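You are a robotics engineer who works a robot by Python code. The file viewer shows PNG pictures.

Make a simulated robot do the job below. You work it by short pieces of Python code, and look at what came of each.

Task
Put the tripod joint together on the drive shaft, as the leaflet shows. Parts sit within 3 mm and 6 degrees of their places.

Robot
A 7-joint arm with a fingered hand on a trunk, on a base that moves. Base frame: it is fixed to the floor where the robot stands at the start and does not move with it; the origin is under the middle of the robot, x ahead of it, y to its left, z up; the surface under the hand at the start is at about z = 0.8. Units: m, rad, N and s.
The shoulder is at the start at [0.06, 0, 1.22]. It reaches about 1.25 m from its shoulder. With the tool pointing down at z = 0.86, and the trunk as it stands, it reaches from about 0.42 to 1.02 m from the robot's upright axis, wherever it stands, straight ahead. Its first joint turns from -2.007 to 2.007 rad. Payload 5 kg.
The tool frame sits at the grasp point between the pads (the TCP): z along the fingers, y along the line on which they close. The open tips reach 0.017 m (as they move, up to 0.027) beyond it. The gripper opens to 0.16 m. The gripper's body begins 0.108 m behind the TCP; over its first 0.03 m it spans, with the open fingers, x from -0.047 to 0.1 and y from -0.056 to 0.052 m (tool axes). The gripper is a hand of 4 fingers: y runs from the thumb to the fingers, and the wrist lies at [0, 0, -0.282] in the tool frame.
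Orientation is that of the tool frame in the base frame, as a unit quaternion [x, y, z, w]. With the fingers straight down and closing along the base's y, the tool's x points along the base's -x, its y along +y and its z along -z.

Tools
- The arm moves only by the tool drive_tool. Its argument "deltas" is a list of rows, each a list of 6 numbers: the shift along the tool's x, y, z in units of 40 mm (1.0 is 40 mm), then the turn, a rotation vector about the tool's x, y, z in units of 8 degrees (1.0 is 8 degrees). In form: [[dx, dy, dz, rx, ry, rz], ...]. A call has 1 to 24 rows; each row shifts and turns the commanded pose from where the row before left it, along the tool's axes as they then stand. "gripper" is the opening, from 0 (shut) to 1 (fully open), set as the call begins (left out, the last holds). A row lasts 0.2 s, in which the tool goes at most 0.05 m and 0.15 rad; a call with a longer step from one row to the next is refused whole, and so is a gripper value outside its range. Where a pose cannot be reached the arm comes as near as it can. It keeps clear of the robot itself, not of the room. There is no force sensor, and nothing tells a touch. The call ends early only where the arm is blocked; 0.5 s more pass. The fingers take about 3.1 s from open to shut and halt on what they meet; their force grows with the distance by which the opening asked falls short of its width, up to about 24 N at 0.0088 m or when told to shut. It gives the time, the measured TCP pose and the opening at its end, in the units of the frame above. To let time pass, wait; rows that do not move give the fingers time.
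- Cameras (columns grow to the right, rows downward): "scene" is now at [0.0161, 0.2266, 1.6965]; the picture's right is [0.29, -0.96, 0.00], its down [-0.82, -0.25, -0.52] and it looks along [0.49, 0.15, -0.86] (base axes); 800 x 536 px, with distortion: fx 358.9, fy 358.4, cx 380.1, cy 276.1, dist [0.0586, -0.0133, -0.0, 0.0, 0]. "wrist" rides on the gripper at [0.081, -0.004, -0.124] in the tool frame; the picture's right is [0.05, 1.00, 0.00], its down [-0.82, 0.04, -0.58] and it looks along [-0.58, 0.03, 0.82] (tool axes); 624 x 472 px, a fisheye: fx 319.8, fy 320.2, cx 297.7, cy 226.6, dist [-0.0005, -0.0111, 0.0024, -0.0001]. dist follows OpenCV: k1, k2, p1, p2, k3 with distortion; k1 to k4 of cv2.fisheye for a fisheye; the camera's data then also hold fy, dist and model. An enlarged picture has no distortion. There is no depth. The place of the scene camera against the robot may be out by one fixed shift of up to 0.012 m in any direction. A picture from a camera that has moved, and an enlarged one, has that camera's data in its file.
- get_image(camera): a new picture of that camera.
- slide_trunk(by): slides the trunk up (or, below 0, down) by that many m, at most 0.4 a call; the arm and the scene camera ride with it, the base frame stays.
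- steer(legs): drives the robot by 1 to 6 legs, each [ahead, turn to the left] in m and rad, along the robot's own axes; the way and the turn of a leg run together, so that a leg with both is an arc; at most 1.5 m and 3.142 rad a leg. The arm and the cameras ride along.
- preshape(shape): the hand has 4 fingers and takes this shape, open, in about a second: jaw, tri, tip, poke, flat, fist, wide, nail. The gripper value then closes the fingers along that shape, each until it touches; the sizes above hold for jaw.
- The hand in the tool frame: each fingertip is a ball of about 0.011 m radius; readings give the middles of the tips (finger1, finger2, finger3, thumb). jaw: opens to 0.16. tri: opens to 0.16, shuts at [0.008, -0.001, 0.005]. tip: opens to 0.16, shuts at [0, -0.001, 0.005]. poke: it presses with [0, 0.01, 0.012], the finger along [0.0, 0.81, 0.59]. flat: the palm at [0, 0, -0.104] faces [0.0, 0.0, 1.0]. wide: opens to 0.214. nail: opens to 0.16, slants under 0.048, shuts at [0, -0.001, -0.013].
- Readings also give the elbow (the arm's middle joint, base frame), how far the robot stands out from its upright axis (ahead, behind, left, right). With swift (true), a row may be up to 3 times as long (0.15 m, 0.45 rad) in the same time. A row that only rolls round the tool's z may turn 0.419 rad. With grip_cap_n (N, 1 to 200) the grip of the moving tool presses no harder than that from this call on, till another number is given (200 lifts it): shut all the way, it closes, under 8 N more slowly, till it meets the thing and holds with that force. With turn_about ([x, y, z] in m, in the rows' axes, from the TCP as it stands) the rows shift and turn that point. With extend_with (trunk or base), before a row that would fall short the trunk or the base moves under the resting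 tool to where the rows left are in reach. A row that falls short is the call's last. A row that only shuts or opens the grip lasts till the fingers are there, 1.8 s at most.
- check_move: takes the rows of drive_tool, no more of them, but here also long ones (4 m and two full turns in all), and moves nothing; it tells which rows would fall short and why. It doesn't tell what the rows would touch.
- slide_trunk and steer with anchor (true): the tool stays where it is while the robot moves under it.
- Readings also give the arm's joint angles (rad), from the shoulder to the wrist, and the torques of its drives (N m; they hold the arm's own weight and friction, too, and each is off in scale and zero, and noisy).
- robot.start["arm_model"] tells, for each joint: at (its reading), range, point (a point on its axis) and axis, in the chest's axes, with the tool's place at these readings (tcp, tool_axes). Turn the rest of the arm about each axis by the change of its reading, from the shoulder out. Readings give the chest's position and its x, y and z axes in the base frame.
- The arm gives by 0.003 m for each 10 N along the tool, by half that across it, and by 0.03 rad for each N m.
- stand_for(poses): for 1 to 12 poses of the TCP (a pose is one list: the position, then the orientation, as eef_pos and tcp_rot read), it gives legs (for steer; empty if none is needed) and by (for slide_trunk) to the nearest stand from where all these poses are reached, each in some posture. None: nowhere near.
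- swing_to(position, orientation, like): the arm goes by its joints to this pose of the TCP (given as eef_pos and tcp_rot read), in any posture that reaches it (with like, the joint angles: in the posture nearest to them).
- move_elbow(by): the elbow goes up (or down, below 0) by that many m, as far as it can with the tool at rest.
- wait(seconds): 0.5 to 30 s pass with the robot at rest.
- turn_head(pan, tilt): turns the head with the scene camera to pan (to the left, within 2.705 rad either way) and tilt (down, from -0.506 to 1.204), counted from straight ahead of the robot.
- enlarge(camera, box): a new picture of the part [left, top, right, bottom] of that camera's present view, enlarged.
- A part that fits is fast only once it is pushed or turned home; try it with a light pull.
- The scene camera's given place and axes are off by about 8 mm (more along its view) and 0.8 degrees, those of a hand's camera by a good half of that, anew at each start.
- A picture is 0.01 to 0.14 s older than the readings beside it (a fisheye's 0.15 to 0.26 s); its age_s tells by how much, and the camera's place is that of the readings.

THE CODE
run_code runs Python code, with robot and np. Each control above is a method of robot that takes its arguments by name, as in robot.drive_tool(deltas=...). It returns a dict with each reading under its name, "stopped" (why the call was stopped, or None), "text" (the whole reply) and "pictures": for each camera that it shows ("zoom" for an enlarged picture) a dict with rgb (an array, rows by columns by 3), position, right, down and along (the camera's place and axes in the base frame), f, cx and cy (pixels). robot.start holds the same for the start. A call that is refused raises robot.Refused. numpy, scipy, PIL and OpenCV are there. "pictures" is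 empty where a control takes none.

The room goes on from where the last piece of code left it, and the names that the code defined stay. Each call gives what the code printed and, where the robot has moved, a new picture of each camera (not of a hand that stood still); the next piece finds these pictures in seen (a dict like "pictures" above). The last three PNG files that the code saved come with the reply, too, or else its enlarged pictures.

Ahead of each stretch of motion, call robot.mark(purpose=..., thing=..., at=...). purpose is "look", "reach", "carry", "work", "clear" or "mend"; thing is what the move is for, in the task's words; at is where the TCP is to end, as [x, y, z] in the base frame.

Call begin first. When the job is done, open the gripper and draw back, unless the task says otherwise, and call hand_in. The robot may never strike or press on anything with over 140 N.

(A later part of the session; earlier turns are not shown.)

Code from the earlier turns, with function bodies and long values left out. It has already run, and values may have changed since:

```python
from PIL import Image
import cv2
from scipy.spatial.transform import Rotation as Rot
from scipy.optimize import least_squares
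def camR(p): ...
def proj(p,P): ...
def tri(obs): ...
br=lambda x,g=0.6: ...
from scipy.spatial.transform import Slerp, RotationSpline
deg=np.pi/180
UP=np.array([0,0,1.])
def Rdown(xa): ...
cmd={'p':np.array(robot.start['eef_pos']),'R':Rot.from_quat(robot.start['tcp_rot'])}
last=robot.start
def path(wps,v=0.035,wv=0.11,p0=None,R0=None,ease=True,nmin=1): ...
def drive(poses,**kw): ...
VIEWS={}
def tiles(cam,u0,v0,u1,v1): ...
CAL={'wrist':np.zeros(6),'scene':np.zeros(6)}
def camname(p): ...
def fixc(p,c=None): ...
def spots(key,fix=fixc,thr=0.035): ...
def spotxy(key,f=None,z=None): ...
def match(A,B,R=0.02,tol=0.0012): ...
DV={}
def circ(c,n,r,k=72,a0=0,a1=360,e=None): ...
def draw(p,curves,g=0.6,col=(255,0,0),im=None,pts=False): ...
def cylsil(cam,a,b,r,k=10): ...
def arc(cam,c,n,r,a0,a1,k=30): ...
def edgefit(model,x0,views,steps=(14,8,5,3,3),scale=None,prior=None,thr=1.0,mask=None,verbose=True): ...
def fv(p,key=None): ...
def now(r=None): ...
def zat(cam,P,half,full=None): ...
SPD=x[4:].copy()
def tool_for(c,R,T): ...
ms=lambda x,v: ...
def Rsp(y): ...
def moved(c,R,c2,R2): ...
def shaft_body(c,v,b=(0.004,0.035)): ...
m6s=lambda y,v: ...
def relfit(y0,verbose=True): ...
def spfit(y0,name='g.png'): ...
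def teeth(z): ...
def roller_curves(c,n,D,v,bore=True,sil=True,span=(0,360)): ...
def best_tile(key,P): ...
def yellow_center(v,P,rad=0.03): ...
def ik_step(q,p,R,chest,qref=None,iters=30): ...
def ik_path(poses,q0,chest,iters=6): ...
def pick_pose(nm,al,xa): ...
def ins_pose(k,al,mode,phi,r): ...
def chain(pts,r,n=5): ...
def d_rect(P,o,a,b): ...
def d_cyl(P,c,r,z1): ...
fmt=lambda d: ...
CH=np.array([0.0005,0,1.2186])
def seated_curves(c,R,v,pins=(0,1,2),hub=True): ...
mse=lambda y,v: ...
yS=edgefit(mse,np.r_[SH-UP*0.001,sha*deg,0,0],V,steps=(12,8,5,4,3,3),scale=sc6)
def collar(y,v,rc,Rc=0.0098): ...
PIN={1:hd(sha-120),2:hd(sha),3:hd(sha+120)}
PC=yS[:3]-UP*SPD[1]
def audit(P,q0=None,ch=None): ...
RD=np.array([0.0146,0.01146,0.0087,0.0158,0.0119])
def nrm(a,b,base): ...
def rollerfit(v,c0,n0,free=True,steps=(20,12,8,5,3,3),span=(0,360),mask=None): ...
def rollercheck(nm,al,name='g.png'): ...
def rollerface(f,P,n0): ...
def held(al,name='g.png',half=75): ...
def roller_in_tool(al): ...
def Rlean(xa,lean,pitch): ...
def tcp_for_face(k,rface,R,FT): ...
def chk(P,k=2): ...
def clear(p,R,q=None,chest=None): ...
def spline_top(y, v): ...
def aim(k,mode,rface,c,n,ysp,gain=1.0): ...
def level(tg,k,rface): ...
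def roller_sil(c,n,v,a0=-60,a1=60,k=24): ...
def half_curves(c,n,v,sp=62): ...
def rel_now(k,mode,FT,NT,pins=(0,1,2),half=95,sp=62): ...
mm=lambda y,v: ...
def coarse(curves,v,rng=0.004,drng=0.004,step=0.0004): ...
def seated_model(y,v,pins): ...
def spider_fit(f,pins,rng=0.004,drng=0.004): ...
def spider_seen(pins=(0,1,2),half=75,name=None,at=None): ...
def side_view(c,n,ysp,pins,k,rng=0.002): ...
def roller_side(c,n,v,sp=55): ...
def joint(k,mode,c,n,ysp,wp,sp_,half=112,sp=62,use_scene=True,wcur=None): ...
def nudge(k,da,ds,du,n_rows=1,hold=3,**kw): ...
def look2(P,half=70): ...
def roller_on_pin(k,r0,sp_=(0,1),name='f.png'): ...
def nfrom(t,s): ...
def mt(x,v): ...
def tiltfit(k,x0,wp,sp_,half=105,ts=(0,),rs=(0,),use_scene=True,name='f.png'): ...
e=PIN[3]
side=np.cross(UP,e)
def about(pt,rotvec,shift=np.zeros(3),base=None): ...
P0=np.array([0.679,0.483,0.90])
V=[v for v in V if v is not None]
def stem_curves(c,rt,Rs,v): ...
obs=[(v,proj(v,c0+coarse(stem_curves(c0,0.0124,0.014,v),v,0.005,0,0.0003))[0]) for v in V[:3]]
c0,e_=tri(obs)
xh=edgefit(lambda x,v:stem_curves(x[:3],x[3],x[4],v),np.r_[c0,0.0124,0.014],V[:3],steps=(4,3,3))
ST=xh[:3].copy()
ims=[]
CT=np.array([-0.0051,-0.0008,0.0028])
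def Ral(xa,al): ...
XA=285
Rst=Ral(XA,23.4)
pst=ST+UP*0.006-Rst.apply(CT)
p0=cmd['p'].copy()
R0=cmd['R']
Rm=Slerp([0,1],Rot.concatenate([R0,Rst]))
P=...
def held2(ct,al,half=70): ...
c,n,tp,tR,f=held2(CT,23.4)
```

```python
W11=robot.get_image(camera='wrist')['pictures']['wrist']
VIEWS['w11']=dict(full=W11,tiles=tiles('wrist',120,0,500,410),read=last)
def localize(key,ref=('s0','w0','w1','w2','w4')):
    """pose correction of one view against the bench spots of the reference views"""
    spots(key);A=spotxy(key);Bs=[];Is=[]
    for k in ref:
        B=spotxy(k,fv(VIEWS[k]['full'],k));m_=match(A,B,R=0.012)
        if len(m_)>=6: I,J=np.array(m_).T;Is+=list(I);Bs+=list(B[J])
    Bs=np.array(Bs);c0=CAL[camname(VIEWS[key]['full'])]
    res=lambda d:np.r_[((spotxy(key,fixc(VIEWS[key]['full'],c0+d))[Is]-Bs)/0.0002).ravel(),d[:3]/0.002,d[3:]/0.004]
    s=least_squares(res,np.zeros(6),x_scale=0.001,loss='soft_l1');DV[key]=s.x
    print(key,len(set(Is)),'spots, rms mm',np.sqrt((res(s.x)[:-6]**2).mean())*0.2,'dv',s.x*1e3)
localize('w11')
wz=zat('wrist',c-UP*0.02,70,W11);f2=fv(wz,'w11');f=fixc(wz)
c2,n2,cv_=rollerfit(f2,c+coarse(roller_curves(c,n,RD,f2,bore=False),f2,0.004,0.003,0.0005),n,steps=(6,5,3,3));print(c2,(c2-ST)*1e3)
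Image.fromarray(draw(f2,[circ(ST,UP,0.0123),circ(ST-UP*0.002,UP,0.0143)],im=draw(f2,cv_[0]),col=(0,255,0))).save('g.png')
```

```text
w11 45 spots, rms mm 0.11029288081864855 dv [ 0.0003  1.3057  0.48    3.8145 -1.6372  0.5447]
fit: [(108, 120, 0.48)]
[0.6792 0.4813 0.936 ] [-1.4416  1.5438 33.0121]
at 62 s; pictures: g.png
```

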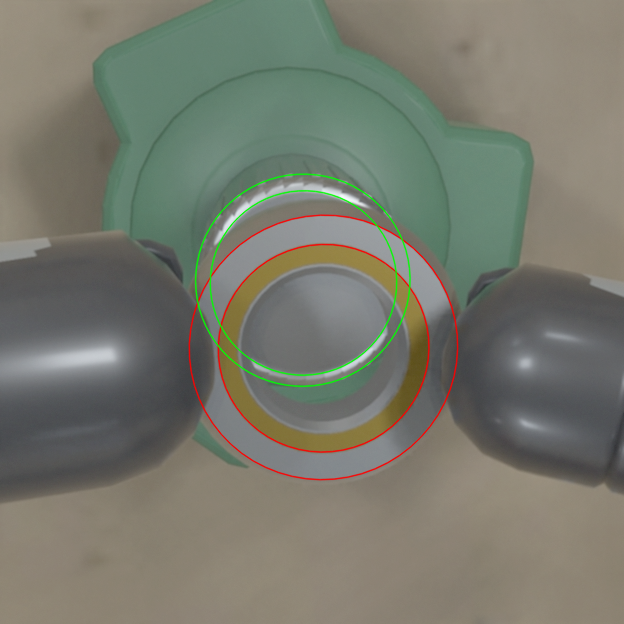

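```python
tg=(cmd['p']+np.array([0.0014,-0.0015,-0.0212]),cmd['R'])
r=drive(path([tg],v=0.008)+[tg]*2)
c,n,tp,tR,f=held2(CT,24);print((c-ST)*1e3)
```

```text
t 63.9 stopped None pos [0.6811 0.4758 0.9142] err mm [-1.0497  1.1795  1.8048] rot err deg [-0.0758  0.0453  0.0996] open 0.0227
 tips [[0.0291, 0.1003, 0.0023], [-0.0001, 0.0209, -0.0119], [-0.0298, 0.1, 0.0023], [0.0, -0.0262, -0.0132]]
 q [-0.833, 1.038, -0.098, 1.239, -0.307, 1.093, -2.457] tau [-0.31, -33.13, 0.25, -12.42, -0.86, 0.25, -0.15] elbow [0.3658, 0.3304, 1.4384] chest [0.0001, 0.0001, 1.2216]
 cam-derived tcp [0.6815 0.4739 0.9139] err mm [-0.6601 -0.7661  1.4902] rot err [-0.1097 -0.0657 -0.0929]
fit: [(94, 120, 0.42)]
face [0.6815 0.4777 0.9162] [-0.0037 -0.0004  1.    ] centre in tool [-4.8613 -1.0286  1.8304] alpha 23.49168004693801 side tilt 0.17548298259210815
[ 0.9062 -2.0561 13.2174]
at 64 s; pictures: scene, wrist, g.png
```

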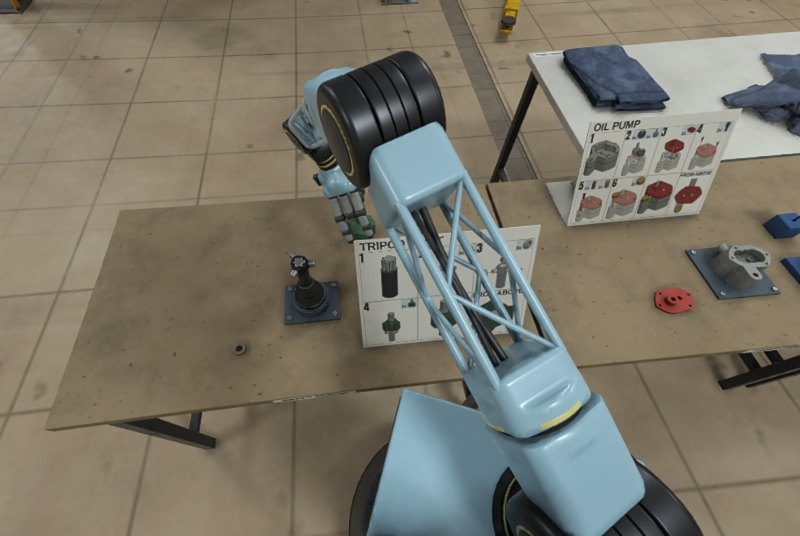

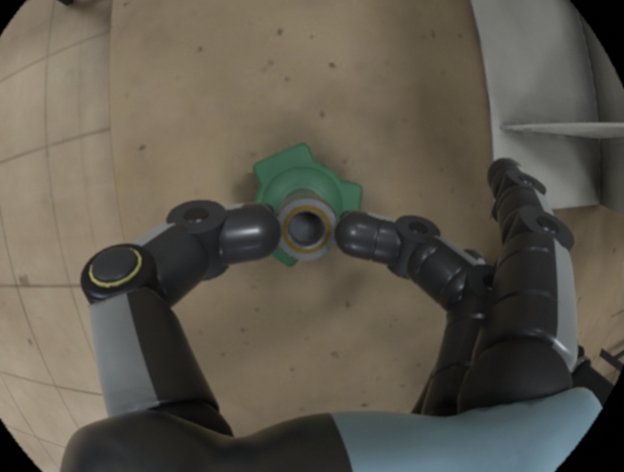

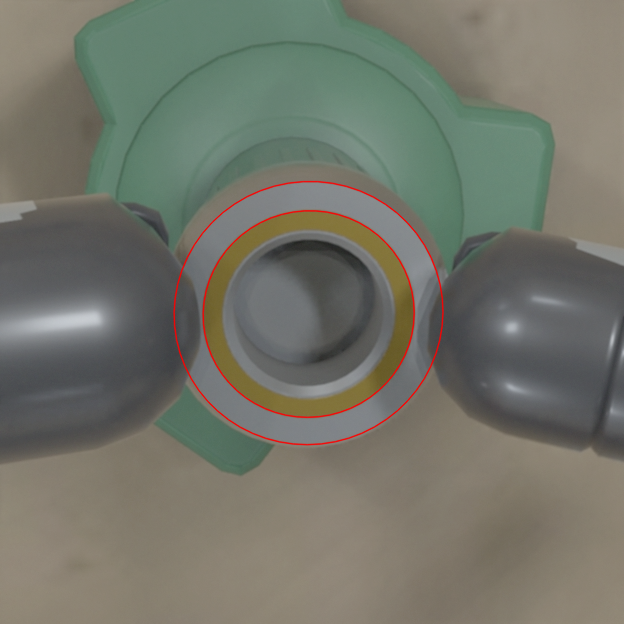

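```python
AL=-25;CT2=np.array([0,-0.001,-0.0135])
cw=cmd['p']+cmd['R'].apply(tR.inv().apply(c-n*RD[4]/2-tp))+UP*0.001   # roller's centre in the commanded frame
Rg=Ral(XA,AL);Rm=Slerp([0,1],Rot.concatenate([cmd['R'],Rg]))
P=[(cmd['p'],cmd['R'])]*3
for t in (0.06,0.18,0.32,0.47,0.62,0.77,0.89,0.97,1,1,1):
    R=Rm(t);P.append((cw-R.apply(CT*(1-t)+CT2*t),R))
audit(P);print(chk(P))
r=drive(P,gripper=0.285,grip_cap_n=200)
c,n,tp,tR,f=held2(CT2,AL);print((c-ST)*1e3)
```

```text
rows 14 min clear leaf 136 strut 179 table 72 shaft 94 pins 135 hous -16 ik err 0.0 q end [-0.05  1.08  0.73  1.54 -0.35  0.6  -2.69] max|q| [0.82 1.08 0.73 1.54 0.35 1.1  2.76]
every row is in reach
t 68.3 stopped None pos [0.6796 0.4836 0.8975] err mm [-0.1341 -0.1461 -0.0495] rot err deg [ 0.052  -0.0921 -0.2887] open 0.0466
 tips [[0.0291, 0.1251, -0.015], [-0.0002, 0.0333, -0.0105], [-0.0293, 0.1252, -0.0149], [0.0005, -0.0366, -0.0138]]
 q [-0.161, 1.007, 0.543, 1.539, -0.044, 0.576, -2.911] tau [-0.92, -30.17, 9.93, -11.15, 0.49, -0.1, 0.08] elbow [0.4913, 0.0922, 1.4541] chest [0.0005, 0.0001, 1.2184]
 cam-derived tcp [0.682  0.4842 0.8968] err mm [ 2.2208  0.4384 -0.7129] rot err [ 0.0194  0.1118 -0.3654]
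fit: [(111, 120, 0.51)]
face [0.6818 0.4815 0.9152] [ 0.0012 -0.0001  1.    ] centre in tool [ -2.9164   0.8775 -12.3412] alpha -25.02369581360898 side tilt 0.03944712586771468
[ 1.1883  1.6943 12.2035]
at 68 s; pictures: scene, wrist, g.png
```

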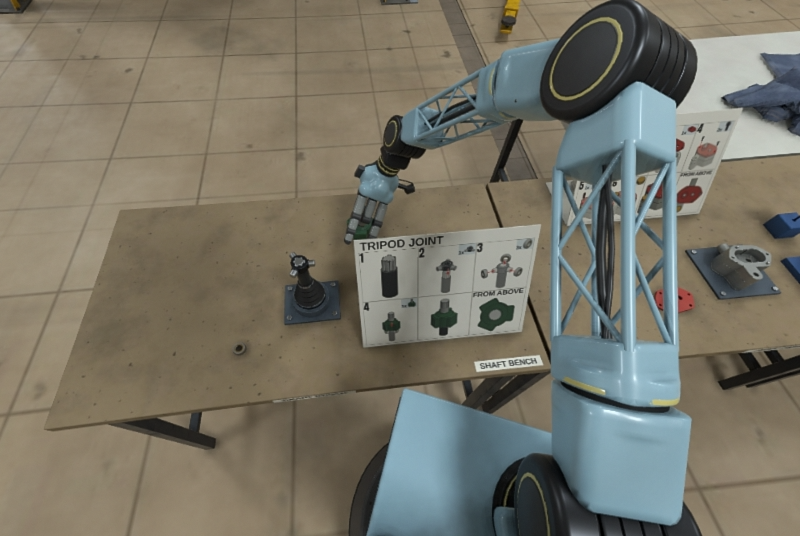

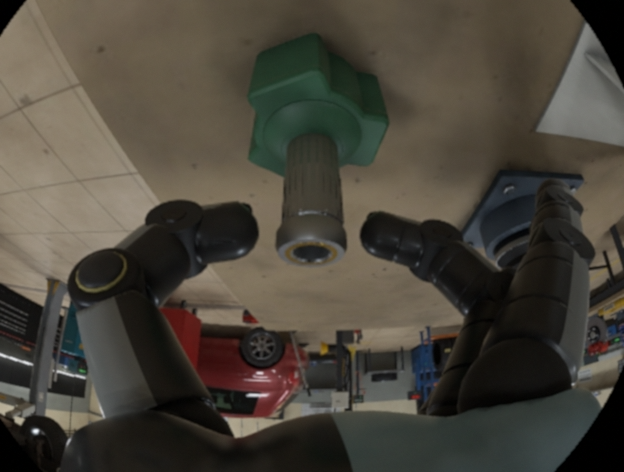

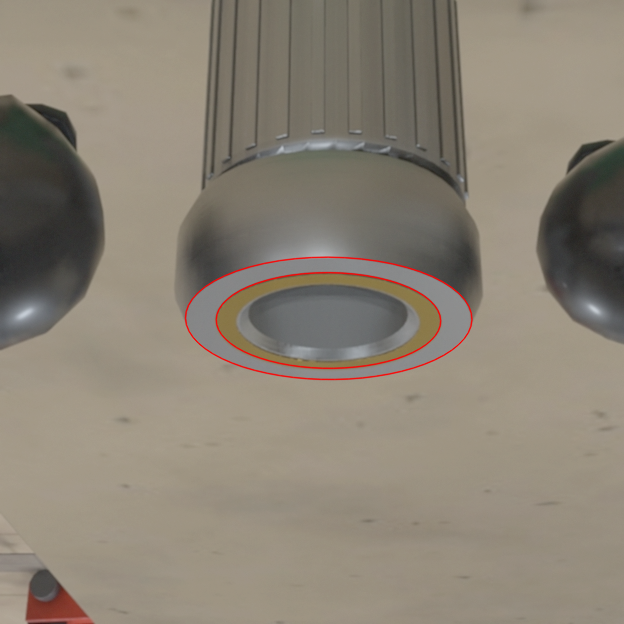

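```python
tg=(cmd['p']+cmd['R'].apply([-0.0030,0.0017,0.0002]),cmd['R'])
r=drive([tg]*2,gripper=0.25)
r=drive([tg],gripper=0.0,grip_cap_n=20)
c,n,tp,tR,f=held2(np.array([0,-0.001,-0.0125]),AL);print((c-ST)*1e3)
```

```text
t 69.1 stopped None pos [0.6774 0.4852 0.898 ] err mm [ 0.0336 -0.814  -0.6361] rot err deg [ 0.0369 -0.1117 -0.2204] open 0.0388
 tips [[0.0301, 0.1226, -0.0141], [-0.0002, 0.0285, -0.012], [-0.0297, 0.1213, -0.0104], [0.0005, -0.0344, -0.0143]]
 q [-0.154, 1.009, 0.559, 1.545, -0.07, 0.572, -2.889] tau [-0.17, -30.47, 10.45, -11.58, 0.63, -0.23, -0.01] elbow [0.4934, 0.0906, 1.4555] chest [-0.0004, 0.0006, 1.2191]
t 70.4 stopped None pos [0.6776 0.4851 0.8981] err mm [ 0.2336 -0.914  -0.5361] rot err deg [ 0.052  -0.0921 -0.2887] open 0.0257
 tips [[0.03, 0.1115, -0.0039], [-0.0003, 0.0206, -0.013], [-0.0303, 0.1131, -0.0057], [0.0003, -0.0271, -0.0149]]
 q [-0.155, 1.009, 0.559, 1.545, -0.068, 0.572, -2.889] tau [0.01, -30.76, 10.04, -11.88, 0.55, -0.32, 0.06] elbow [0.4934, 0.0906, 1.4555] chest [-0.0003, 0.0004, 1.2191]
 cam-derived tcp [0.6765 0.486  0.8974] err mm [-0.912  -0.0355 -1.2003] rot err [-0.0217  0.0898 -0.4459]
fit: [(117, 120, 0.55)]
face [0.6797 0.4797 0.916 ] [ 0.0006 -0.0175  0.9998] centre in tool [  0.7826  -1.5346 -14.3007] alpha -24.02536311528867 side tilt 0.3128044613785432
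[-0.9388 -0.0458 13.0123]
at 70 s; pictures: scene, wrist, g.png
```

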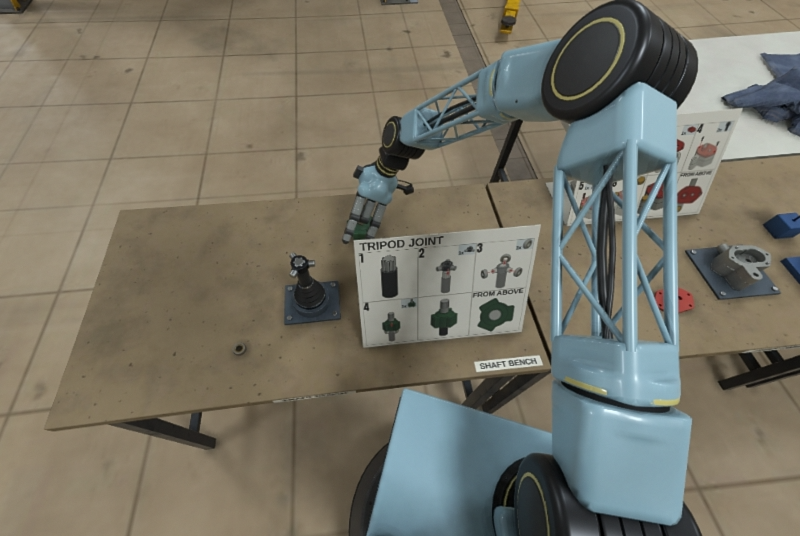

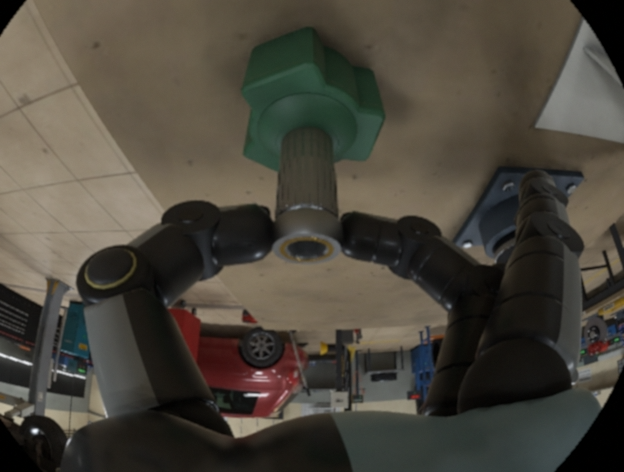

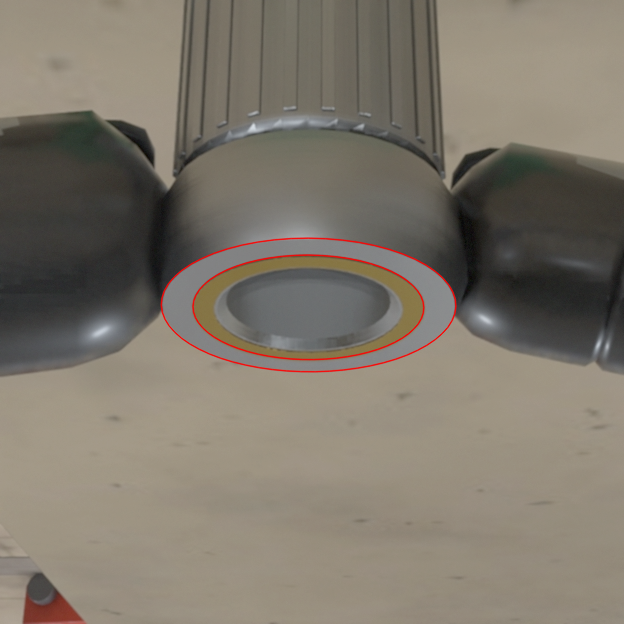

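```python
CTh=tR.inv().apply(c-n*RD[4]/2-tp);NT=tR.inv().apply(n);FT=tR.inv().apply(c-tp)
def insertion_R(k,mode,NT):
    """tool orientation with the roller's axis on the pin, closing line level, camera on top"""
    nw=PIN[k]*(1 if mode==1 else -1)
    yt=np.array([0,1.,0]);yt=yt-NT*(yt@NT);yt/=np.linalg.norm(yt)
    yw=np.cross(-nw,UP)
    return Rot.from_matrix(np.array([nw,yw,np.cross(nw,yw)]).T@np.array([NT,yt,np.cross(NT,yt)]))
R3=insertion_R(3,2,NT);print(R3.as_matrix())
pre=tcp_for_face(3,0.0410,R3,FT)+np.array([0,-0.001,0.0025])
robot.mark(purpose='carry',thing='first roller',at=[float(a) for a in pre-PIN[3]*0.02])
p0=cmd['p'].copy();R0=cmd['R'];Rm=Slerp([0,1],Rot.concatenate([R0,R3]))
P=path([(p0+UP*0.03,R0),(np.array([0.62,0.515,1.04]),Rm(0.35)),(np.array([0.49,0.52,1.10]),Rm(0.8)),(pre+UP*0.045+np.array([0.003,0.003,0]),R3),(pre,R3)],v=0.035,wv=0.125)
audit(P[2:-2]);print([int(1e3*min(clear(p,R)['shaft'],clear(p,R)['pins'])) for p,R in P]);print(len(P),chk(P))
```

```text
[[ 0.1595 -0.9201  0.3577]
 [-0.3746 -0.3917 -0.8404]
 [ 0.9134  0.     -0.4071]]
rows 14 min clear leaf 35 strut 190 table 151 shaft 28 pins 22 hous 42 ik err 0.0 q end [-1.18  0.97  0.04  1.47 -0.71  1.71 -2.02] max|q| [1.18 0.97 0.52 1.54 0.71 1.71 2.75]
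[106, 116, 103, 90, 81, 72, 65, 58, 56, 52, 53, 55, 56, 55, 48, 22, 6, 4]
18 every row is in reach
at 70 s; pictures: scene, wrist
```

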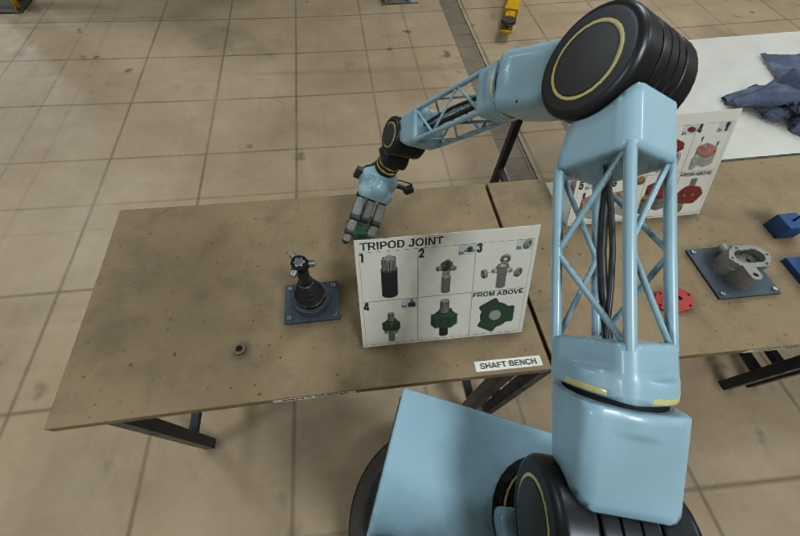

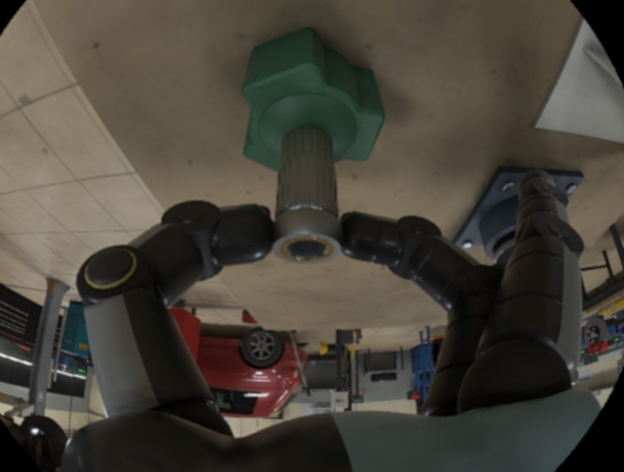

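```python
P=path([(p0+UP*0.03,R0),(np.array([0.62,0.52,1.04]),Rm(0.35)),(np.array([0.49,0.525,1.10]),Rm(0.8)),(pre+UP*0.055+np.array([0.002,0.002,0]),R3),(pre+UP*0.025,R3)],v=0.035,wv=0.125)
P=P+[(pre+UP*d,R3) for d in (0.012,0.003,0,0,0,0)];print(len(P))
r=drive(P)
c,n,ysp,tp,tR=rel_now(3,2,FT,NT,pins=(0,1,2),half=105)
al_,sd_,up_,nn=joint(3,2,c,n,ysp,(0,1,2),(0,1),half=105)
```

```text
23
t 75.1 stopped None pos [0.4293 0.4773 0.989 ] err mm [ 0.539   0.4232 -0.0671] rot err deg [-0.1057 -0.078  -0.0781] open 0.0249
 tips [[0.0307, 0.0953, 0.0041], [-0.0004, 0.0229, -0.0117], [-0.0304, 0.0947, 0.0043], [0.0003, -0.0271, -0.0149]]
 q [-1.148, 1.026, 0.094, 1.466, -0.74, 1.688, -1.96] tau [0.25, -32.18, 2.22, -10.0, -1.51, 1.53, -0.09] elbow [0.2397, 0.4123, 1.4426] chest [-0.0005, 0.0005, 1.2189]
 cam-derived tcp [0.43   0.4776 0.9881] err mm [ 1.2058  0.7605 -0.9407] rot err [-0.0986 -0.2197 -0.1565]
fit: [(57, 84, 0.26)]
face in tool [ -1.5303  -0.513  -19.6249] [-0.4079  0.0216 -0.9128]
fit: [(143, 164, 0.48)]
spider shift mm [ 0.8653 -1.9803  1.6125] deg [-0.0237  0.0663  0.0416]
roller face: along 39.65 side 0.03 up -0.05 mm; tilt side -0.79 up -0.23 deg
fit: [(59, 84, 0.32), (145, 164, 0.48), (5, 186, 0.81)]
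wrist shift [ 0.874  -1.9354  1.6784] scene shift [0.2276 0.0183 0.4967]
JOINT roller face: along 40.08 side -0.02 up -0.67 mm; tilt side -0.85 up -0.39 deg
at 75 s; pictures: scene, wrist, f.png, g.png
```

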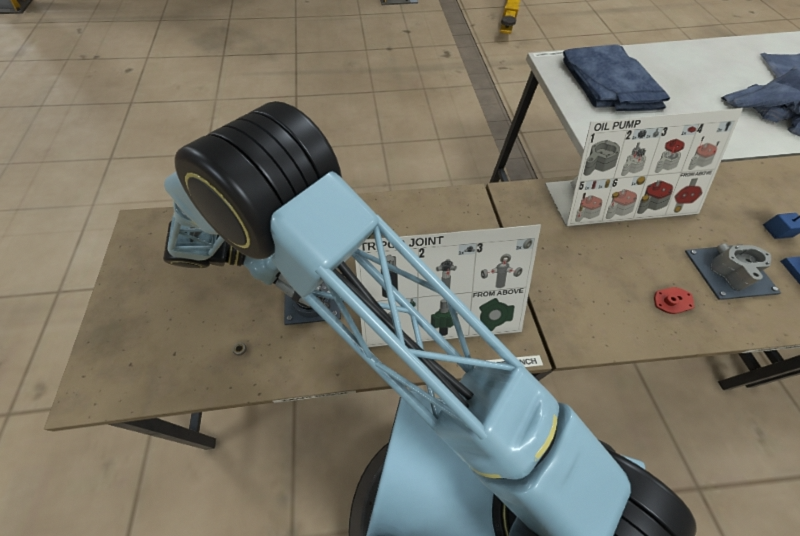

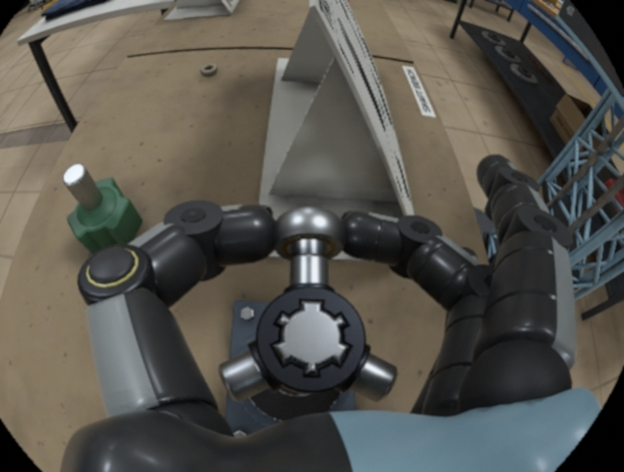

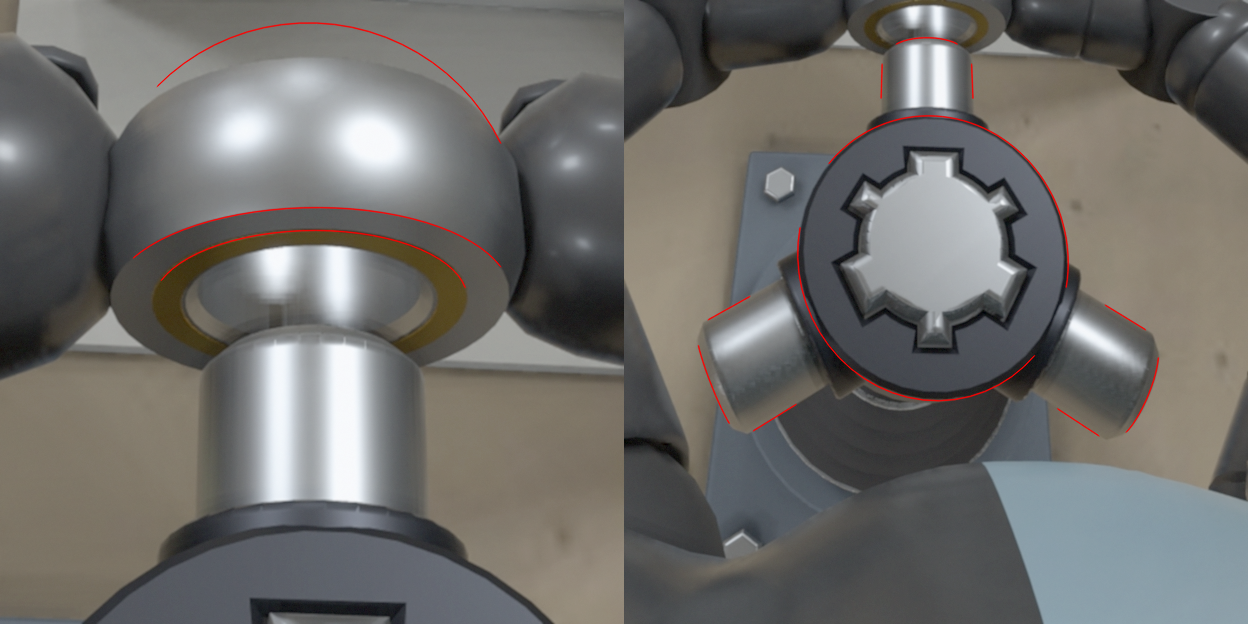

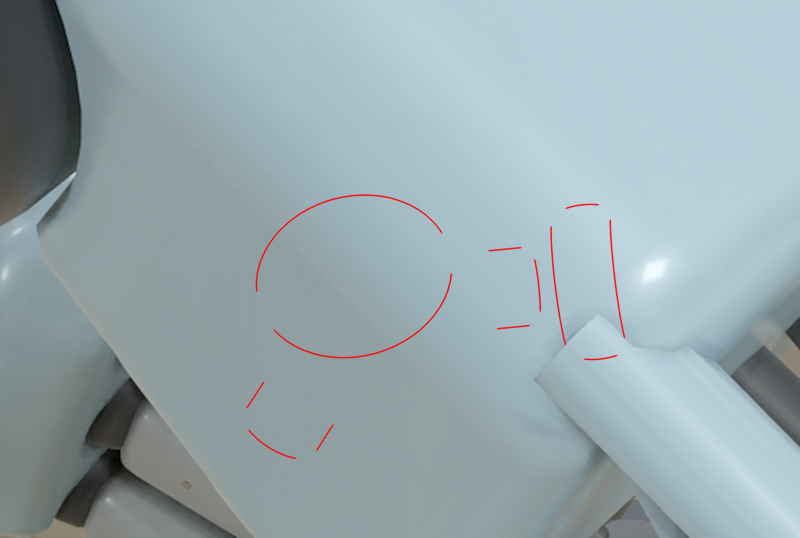

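```python
def top_curves(c,n,v,sp=128):
    """roller seen from above, c = middle of the face that shows"""
    return [circ(c,n,RD[1],50,-sp,sp,e=UP),circ(c,n,RD[0],50,-sp,sp,e=UP),circ(c-n*RD[4],n,RD[0],24,-45,45,e=UP)]
def pin_curves(k,w,v):
    a=PC+w;e=PIN[k];return cylsil(v['position'],a+e*0.0235,a+e*0.032,SPD[2],14)
def wristrel(k,FT,NT,pins=(0,1,2),half=105,sp=128,curves=None):
    Wn,tp,tR=now();c0=tp+tR.apply(FT);n0=tR.apply(NT);curves=curves or top_curves
    wz=fixc(zat('wrist',c0+(PC-c0)*0.2,55,Wn))
    c0=c0+coarse(curves(c0,n0,wz,sp),wz,0.002,0.002,0.0002)
    mr=lambda x,v:curves(x[:3],nrm(x[3],x[4],n0),v,sp)
    x=edgefit(mr,np.r_[c0,0,0],[wz],steps=(6,4,3,3),scale=np.r_[[.001]*3,.05,.05])
    c=x[:3];n=nrm(x[3],x[4],n0);print('face in tool',tR.inv().apply(c-tp)*1e3,tR.inv().apply(n))
    ysp,f,im=spider_seen(pins=pins,half=half);w=ysp[:3]-yS[:3]
    e=PIN[k];side=np.cross(UP,e)
    xp=edgefit(lambda x,v:pin_curves(k,w+side*x[0]+UP*x[1],v),[0,0],[wz],steps=(6,4,3),prior=lambda x:[x[1]/0.003]);print('pin itself: side, up',xp*1e3)
    rel=c-PC-w
    print('REL face: along %.2f side %.2f (pin %.2f) up %.2f mm; tilt side %.2f up %.2f'%(rel@e*1e3,rel@side*1e3,(rel@side-xp[0])*1e3,rel[2]*1e3,np.arcsin(n@side)/deg,np.arcsin(n[2])/deg))
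    Image.fromarray(np.hstack([draw(wz,mr(x,wz)+pin_curves(k,w,wz)+[circ(PC+w+e*0.0335,e,SPD[2],30,-80,80,e=UP),circ(PC+w+e*0.0346,e,SPD[2]-0.0011,30,-80,80,e=UP)]),im])).save('f.png')
    return rel@e,rel@side-xp[0],rel[2],tR.inv().apply(c-tp),tR.inv().apply(n)
al_,sd_,up_,FT,NT=wristrel(3,FT,NT)
```

```text
cam-derived tcp [0.43   0.4776 0.9881] err mm [ 1.2058  0.7605 -0.9407] rot err [-0.0986 -0.2197 -0.1565]
fit: [(84, 124, 0.39)]
face in tool [ -2.1069  -0.4512 -18.4027] [-0.425   0.0238 -0.9049]
fit: [(142, 164, 0.43)]
spider shift mm [ 0.8875 -1.9412  1.6928] deg [-0.0167  0.0645  0.0431]
fit: [(28, 28, 0.24)]
pin itself: side, up [-0.1158 -1.0188]
REL face: along 40.57 side -0.06 (pin 0.06) up -1.16 mm; tilt side -0.89 up -1.31
at 75 s; pictures: f.png
```

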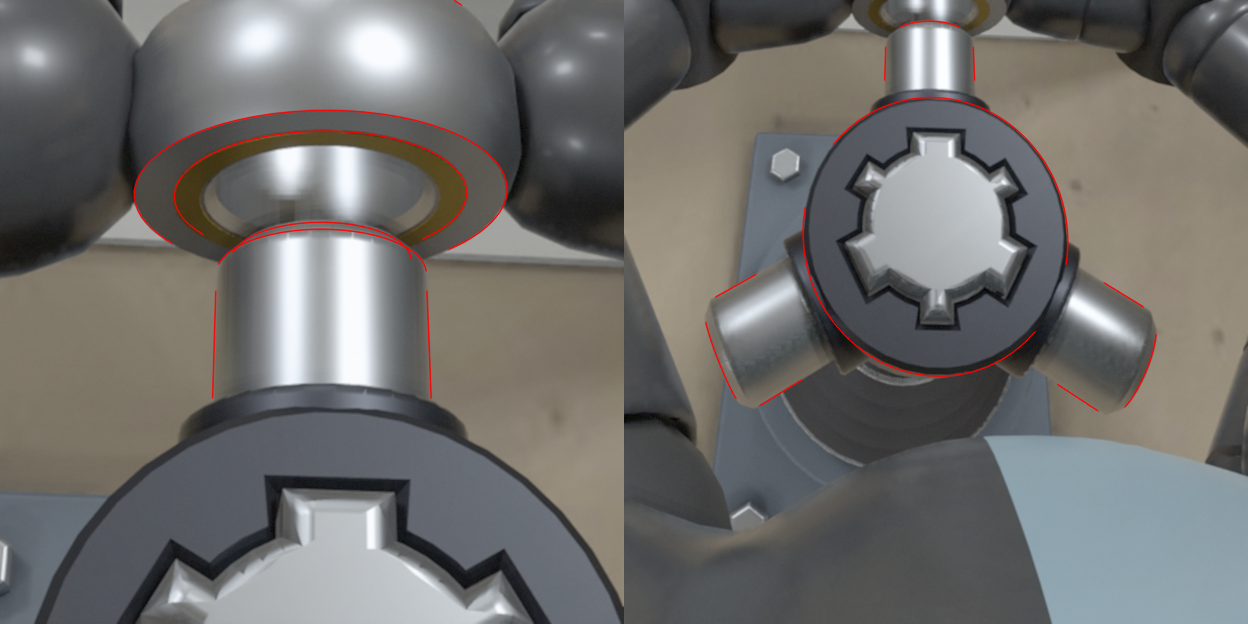

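```python
W12=robot.get_image(camera='wrist')['pictures']['wrist']
VIEWS['w12']=dict(full=W12,tiles=tiles('wrist',60,10,480,410),read=last)
localize('w12',ref=('s0','w0','w1','w2','w4','w7','w8'))
f0=fixc(W12);f1=fv(W12,'w12')
# where the spider appears in the uncorrected frame, if the localized pose is right
w_loc=f0['position']+camR(f0)@((PC-f1['position'])@camR(f1))-PC;print('shift from spots',w_loc*1e3)
Wn,tp,tR=now()
for _ in range(3):
    c0=tp+tR.apply(FT);n0=tR.apply(NT);wz=fixc(zat('wrist',c0,48,Wn))
    mr=lambda x,v:top_curves(x[:3],nrm(x[3],x[4],n0),v)
    x=edgefit(mr,np.r_[c0,0,0],[wz],steps=(6,4,3,3),scale=np.r_[[.001]*3,.05,.05]);rel=x[:3]-PC-w_loc
    print(rel@e*1e3,rel@side*1e3,rel[2]*1e3,np.arcsin(nrm(x[3],x[4],n0)[2])/deg,tR.inv().apply(x[:3]-tp)*1e3)
Image.fromarray(draw(wz,mr(x,wz))).save('f.png')
```

```text
w12 67 spots, rms mm 0.10775465899460607 dv [-0.2823  2.8828 -0.4692 -0.5319  1.0771  0.552 ]
shift from spots [ 1.0234 -2.5936  1.0915]
 cam-derived tcp [0.43   0.4776 0.9881] err mm [ 1.2058  0.7605 -0.9407] rot err [-0.0986 -0.2197 -0.1565]
fit: [(114, 124, 0.47)]
39.778958361753126 0.06015915609619955 -0.35142453796987994 -1.2749364107540528 [ -1.9769  -0.4336 -18.6109]
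fit: [(107, 124, 0.39)]
39.763628267443764 0.062035995038807995 -0.31254801610169913 -1.2970285940618076 [ -1.9475  -0.4354 -18.6406]
fit: [(112, 124, 0.5)]
39.76447487049735 0.05950780602028795 -0.3264396061656294 -1.2789330592565813 [ -1.9599  -0.4329 -18.6342]
at 75 s; pictures: f.png
```

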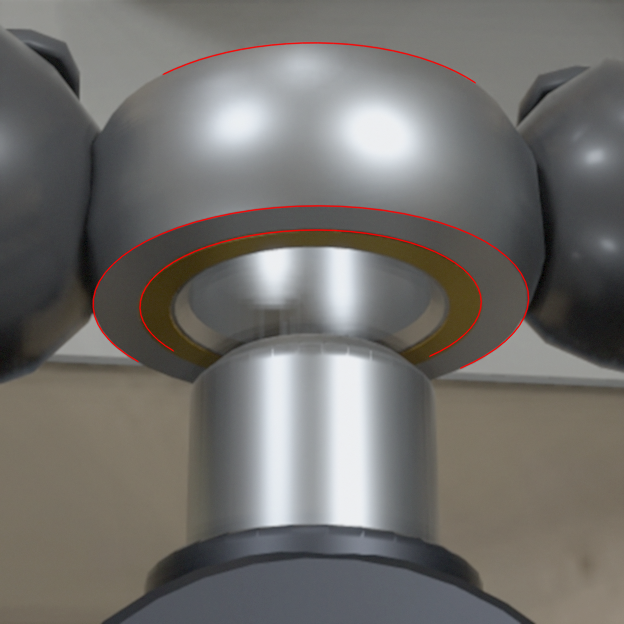

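```python
robot.mark(purpose='work',thing='first roller onto its pin',at=[float(a) for a in cmd['p']-PIN[3]*0.019])
FT=tR.inv().apply(x[:3]-tp);NT=tR.inv().apply(nrm(x[3],x[4],n0))
def locrel(k,FT,NT,box=(60,10,480,410),sp=128,curves=None,ref=('s0','w0','w1','w2','w4','w7','w8'),half=52):
    Wn,tp,tR=now();VIEWS['wt']=dict(full=Wn,tiles=tiles('wrist',*box));localize('wt',ref=ref)
    f0=fixc(Wn);f1=fv(Wn,'wt');w=f0['position']+camR(f0)@((PC-f1['position'])@camR(f1))-PC
    c0=tp+tR.apply(FT);n0=tR.apply(NT);wz=fixc(zat('wrist',c0,half,Wn));curves=curves or top_curves
    c0=c0+coarse(curves(c0,n0,wz,sp),wz,0.002,0.001,0.0002)
    mr=lambda x,v:curves(x[:3],nrm(x[3],x[4],n0),v,sp)
    x=edgefit(mr,np.r_[c0,0,0],[wz],steps=(8,6,4,3,3),scale=np.r_[[.001]*3,.05,.05]);rel=x[:3]-PC-w;n=nrm(x[3],x[4],n0)
    e=PIN[k];side=np.cross(UP,e);F=tR.inv().apply(x[:3]-tp);N=tR.inv().apply(n)
    print('REL face: along %.2f side %.2f up %.2f mm; tilt side %.2f up %.2f'%(rel@e*1e3,rel@side*1e3,rel[2]*1e3,np.arcsin(n@side)/deg,np.arcsin(n[2])/deg),'| in tool',F*1e3,'moved',(F-FT)*1e3,'shift',w*1e3)
    Image.fromarray(np.hstack([draw(wz,mr(x,wz)),draw(wz,pin_curves(k,w,wz)+[circ(PC+w+e*0.0211,e,0.0098,30,-80,80,e=UP)],col=(0,255,0))])).save('f.png')
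    return rel@e,rel@side,rel[2],F,N
nudge(3,-0.0082,0,0.0003,n_rows=4,hold=3)
al_,sd_,up_,F2,N2=locrel(3,FT,NT,sp=100)
```

```text
t 76.6 stopped None pos [0.4264 0.4843 0.9902] err mm [ 0.8919 -0.104   0.8329] rot err deg [-0.1057 -0.078  -0.0781] open 0.0249
 tips [[0.0307, 0.0953, 0.0041], [-0.0004, 0.0229, -0.0117], [-0.0304, 0.0947, 0.0043], [0.0003, -0.0271, -0.0149]]
 q [-1.155, 1.033, 0.098, 1.447, -0.737, 1.702, -1.963] tau [-0.08, -32.6, 2.67, -10.45, -1.35, 1.52, -0.09] elbow [0.237, 0.4154, 1.4402] chest [-0.0004, 0.0006, 1.2189]
 cam-derived tcp [0.4257 0.4848 0.9895] err mm [0.2363 0.4417 0.1336] rot err [-0.0348 -0.3386 -0.2181]
wt 64 spots, rms mm 0.12980543931103475 dv [-1.4351  2.7441  0.074  -0.8027  2.5228 -1.4945]
fit: [(109, 124, 0.44)]
REL face: along 32.00 side -0.06 up 0.40 mm; tilt side -0.83 up -1.48 | in tool [ -2.0861  -0.4368 -18.3888] moved [-0.1263 -0.004   0.2454] shift [ 0.0685 -2.6181  1.5251]
at 77 s; pictures: scene, wrist, f.png
```

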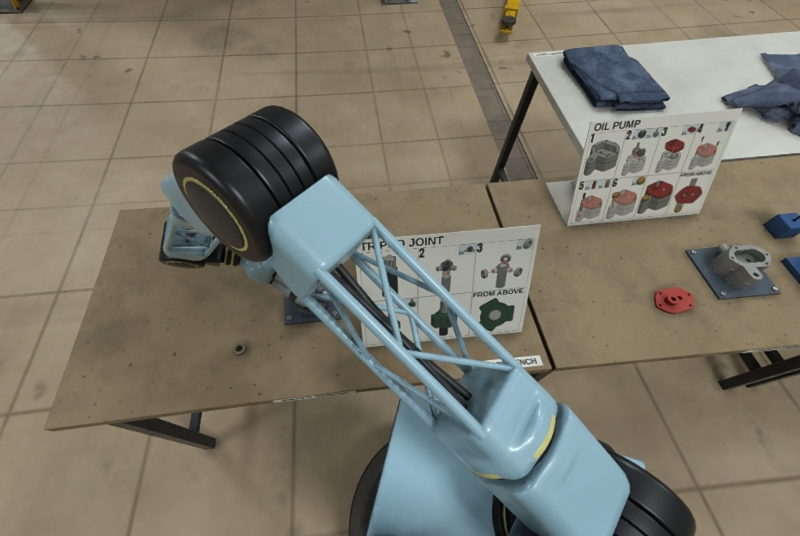

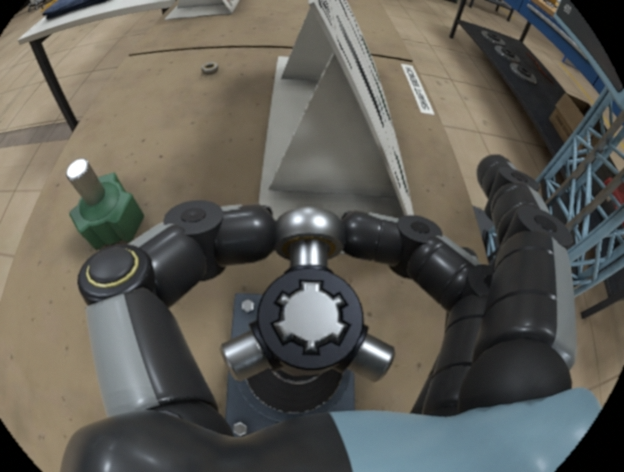

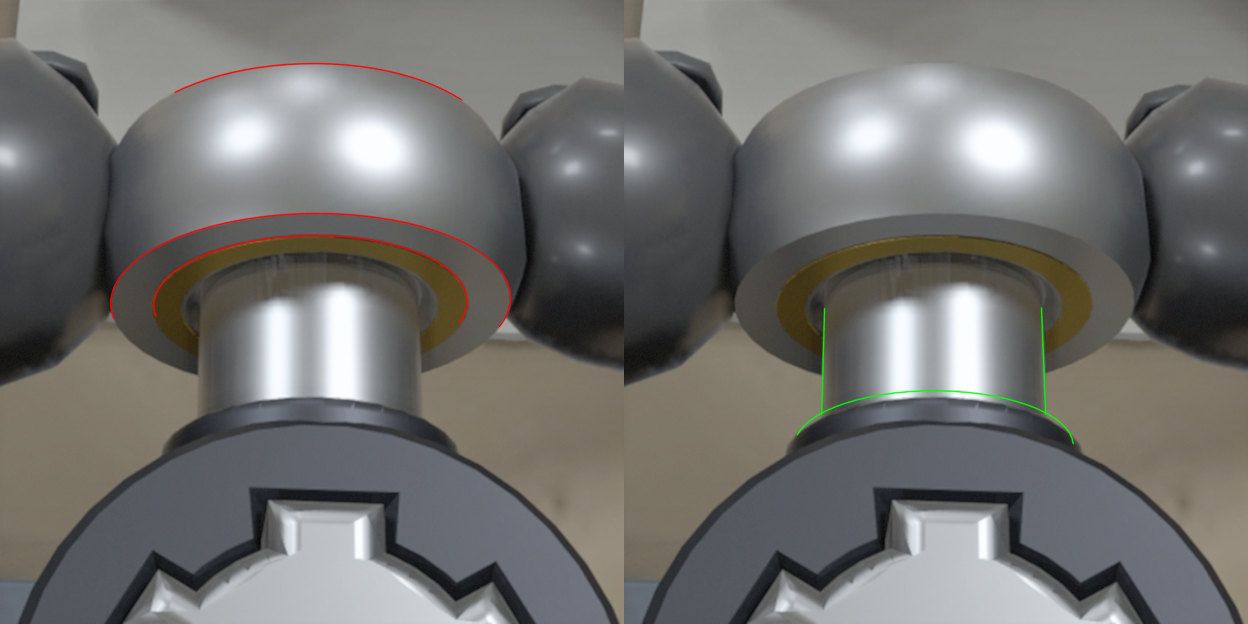

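```python
nudge(3,-0.0135,0,-0.0004,n_rows=5,hold=3)
al_,sd_,up_,F2,N2=locrel(3,F2,N2,sp=62)
```

```text
t 78.3 stopped None pos [0.4202 0.4948 0.9893] err mm [ 0.0473 -1.9964  0.3329] rot err deg [-0.0256 -0.131  -0.0261] open 0.0246
 tips [[0.0307, 0.0953, 0.0041], [-0.0004, 0.0229, -0.0117], [-0.0304, 0.0947, 0.0043], [-0.0005, -0.0272, -0.0148]]
 q [-1.166, 1.047, 0.101, 1.415, -0.73, 1.719, -1.965] tau [-2.85, -31.53, 4.38, -11.51, -0.43, 0.87, 0.01] elbow [0.2366, 0.4188, 1.4342] chest [-0.0003, 0.0004, 1.2189]
 cam-derived tcp [0.4203 0.4959 0.9882] err mm [ 0.1656 -0.9428 -0.7496] rot err [ 0.0376 -0.1593 -0.3223]
wt 66 spots, rms mm 0.12155137739268335 dv [-1.0248  2.65   -0.5034  0.8522 -0.7032 -0.7461]
fit: [(116, 124, 0.22)]
REL face: along 18.16 side -0.01 up 2.76 mm; tilt side 0.11 up 1.43 | in tool [  0.0146  -1.0032 -21.0703] moved [ 2.1007 -0.5663 -2.6815] shift [ 0.0292 -2.6453  0.9347]
at 78 s; pictures: scene, wrist, f.png
```

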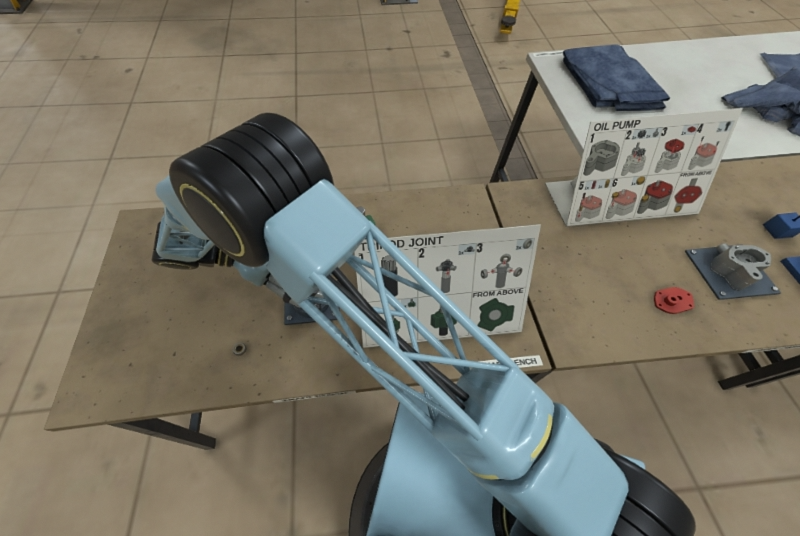

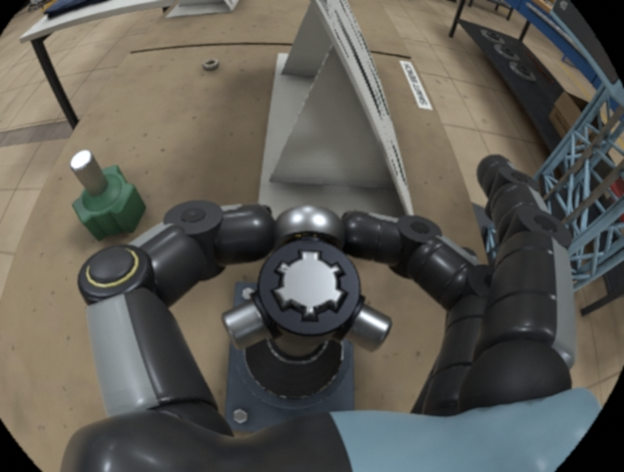

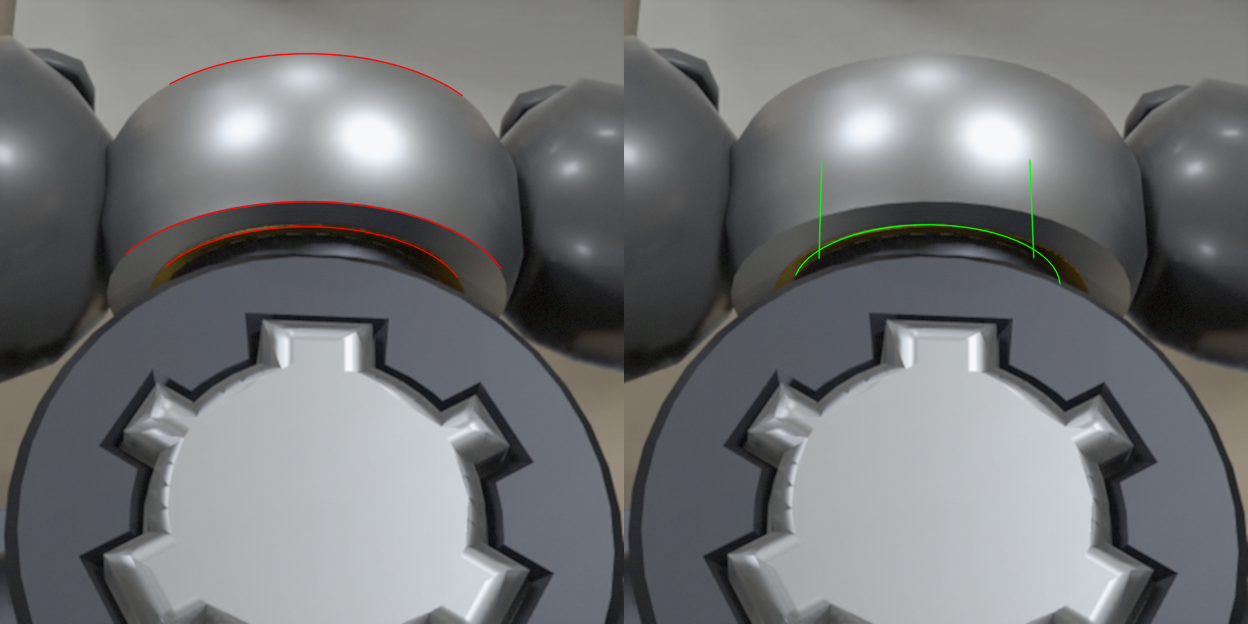

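```python
wa_=zat('wrist',PC+PIN[3]*0.022,52)
nudge(3,-0.0035,0,0,n_rows=2,hold=2)
wb_=zat('wrist',PC+PIN[3]*0.022,52)
nudge(3,0.0078,0,0,n_rows=3,hold=3)
wc_=zat('wrist',PC+PIN[3]*0.022,52);now()
Image.fromarray(br(np.hstack([a['rgb'][100:500] for a in (wa_,wb_,wc_)]))).save('g.png')
```

```text
t 79.2 stopped None pos [0.4204 0.4966 0.9888] err mm [ 1.6358 -3.4092 -0.1671] rot err deg [-0.0256 -0.131  -0.0261] open 0.0241
 tips [[0.0307, 0.0953, 0.0041], [-0.0004, 0.0229, -0.0117], [-0.0305, 0.0942, 0.0033], [-0.0005, -0.0272, -0.0148]]
 q [-1.166, 1.049, 0.103, 1.41, -0.73, 1.723, -1.967] tau [-5.63, -32.03, 5.79, -12.66, -0.8, 0.01, -0.06] elbow [0.2342, 0.4191, 1.4292] chest [0.0005, -0.0005, 1.2201]
t 80.5 stopped None pos [0.4218 0.4926 0.9893] err mm [-0.0585 -0.2492  0.3329] rot err deg [-0.1057 -0.078  -0.0781] open 0.0245
 tips [[0.0307, 0.0953, 0.0041], [-0.0004, 0.0229, -0.0117], [-0.0305, 0.0942, 0.0033], [-0.0005, -0.0272, -0.0148]]
 q [-1.162, 1.042, 0.101, 1.424, -0.733, 1.716, -1.965] tau [0.28, -31.77, 2.19, -10.98, -1.28, 1.13, -0.08] elbow [0.2382, 0.4153, 1.4357] chest [0.0004, 0.0004, 1.2189]
 cam-derived tcp [0.4218 0.4936 0.9881] err mm [-0.0165  0.7551 -0.8317] rot err [-0.0549 -0.1515 -0.2149]
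at 81 s; pictures: scene, wrist, g.png
```

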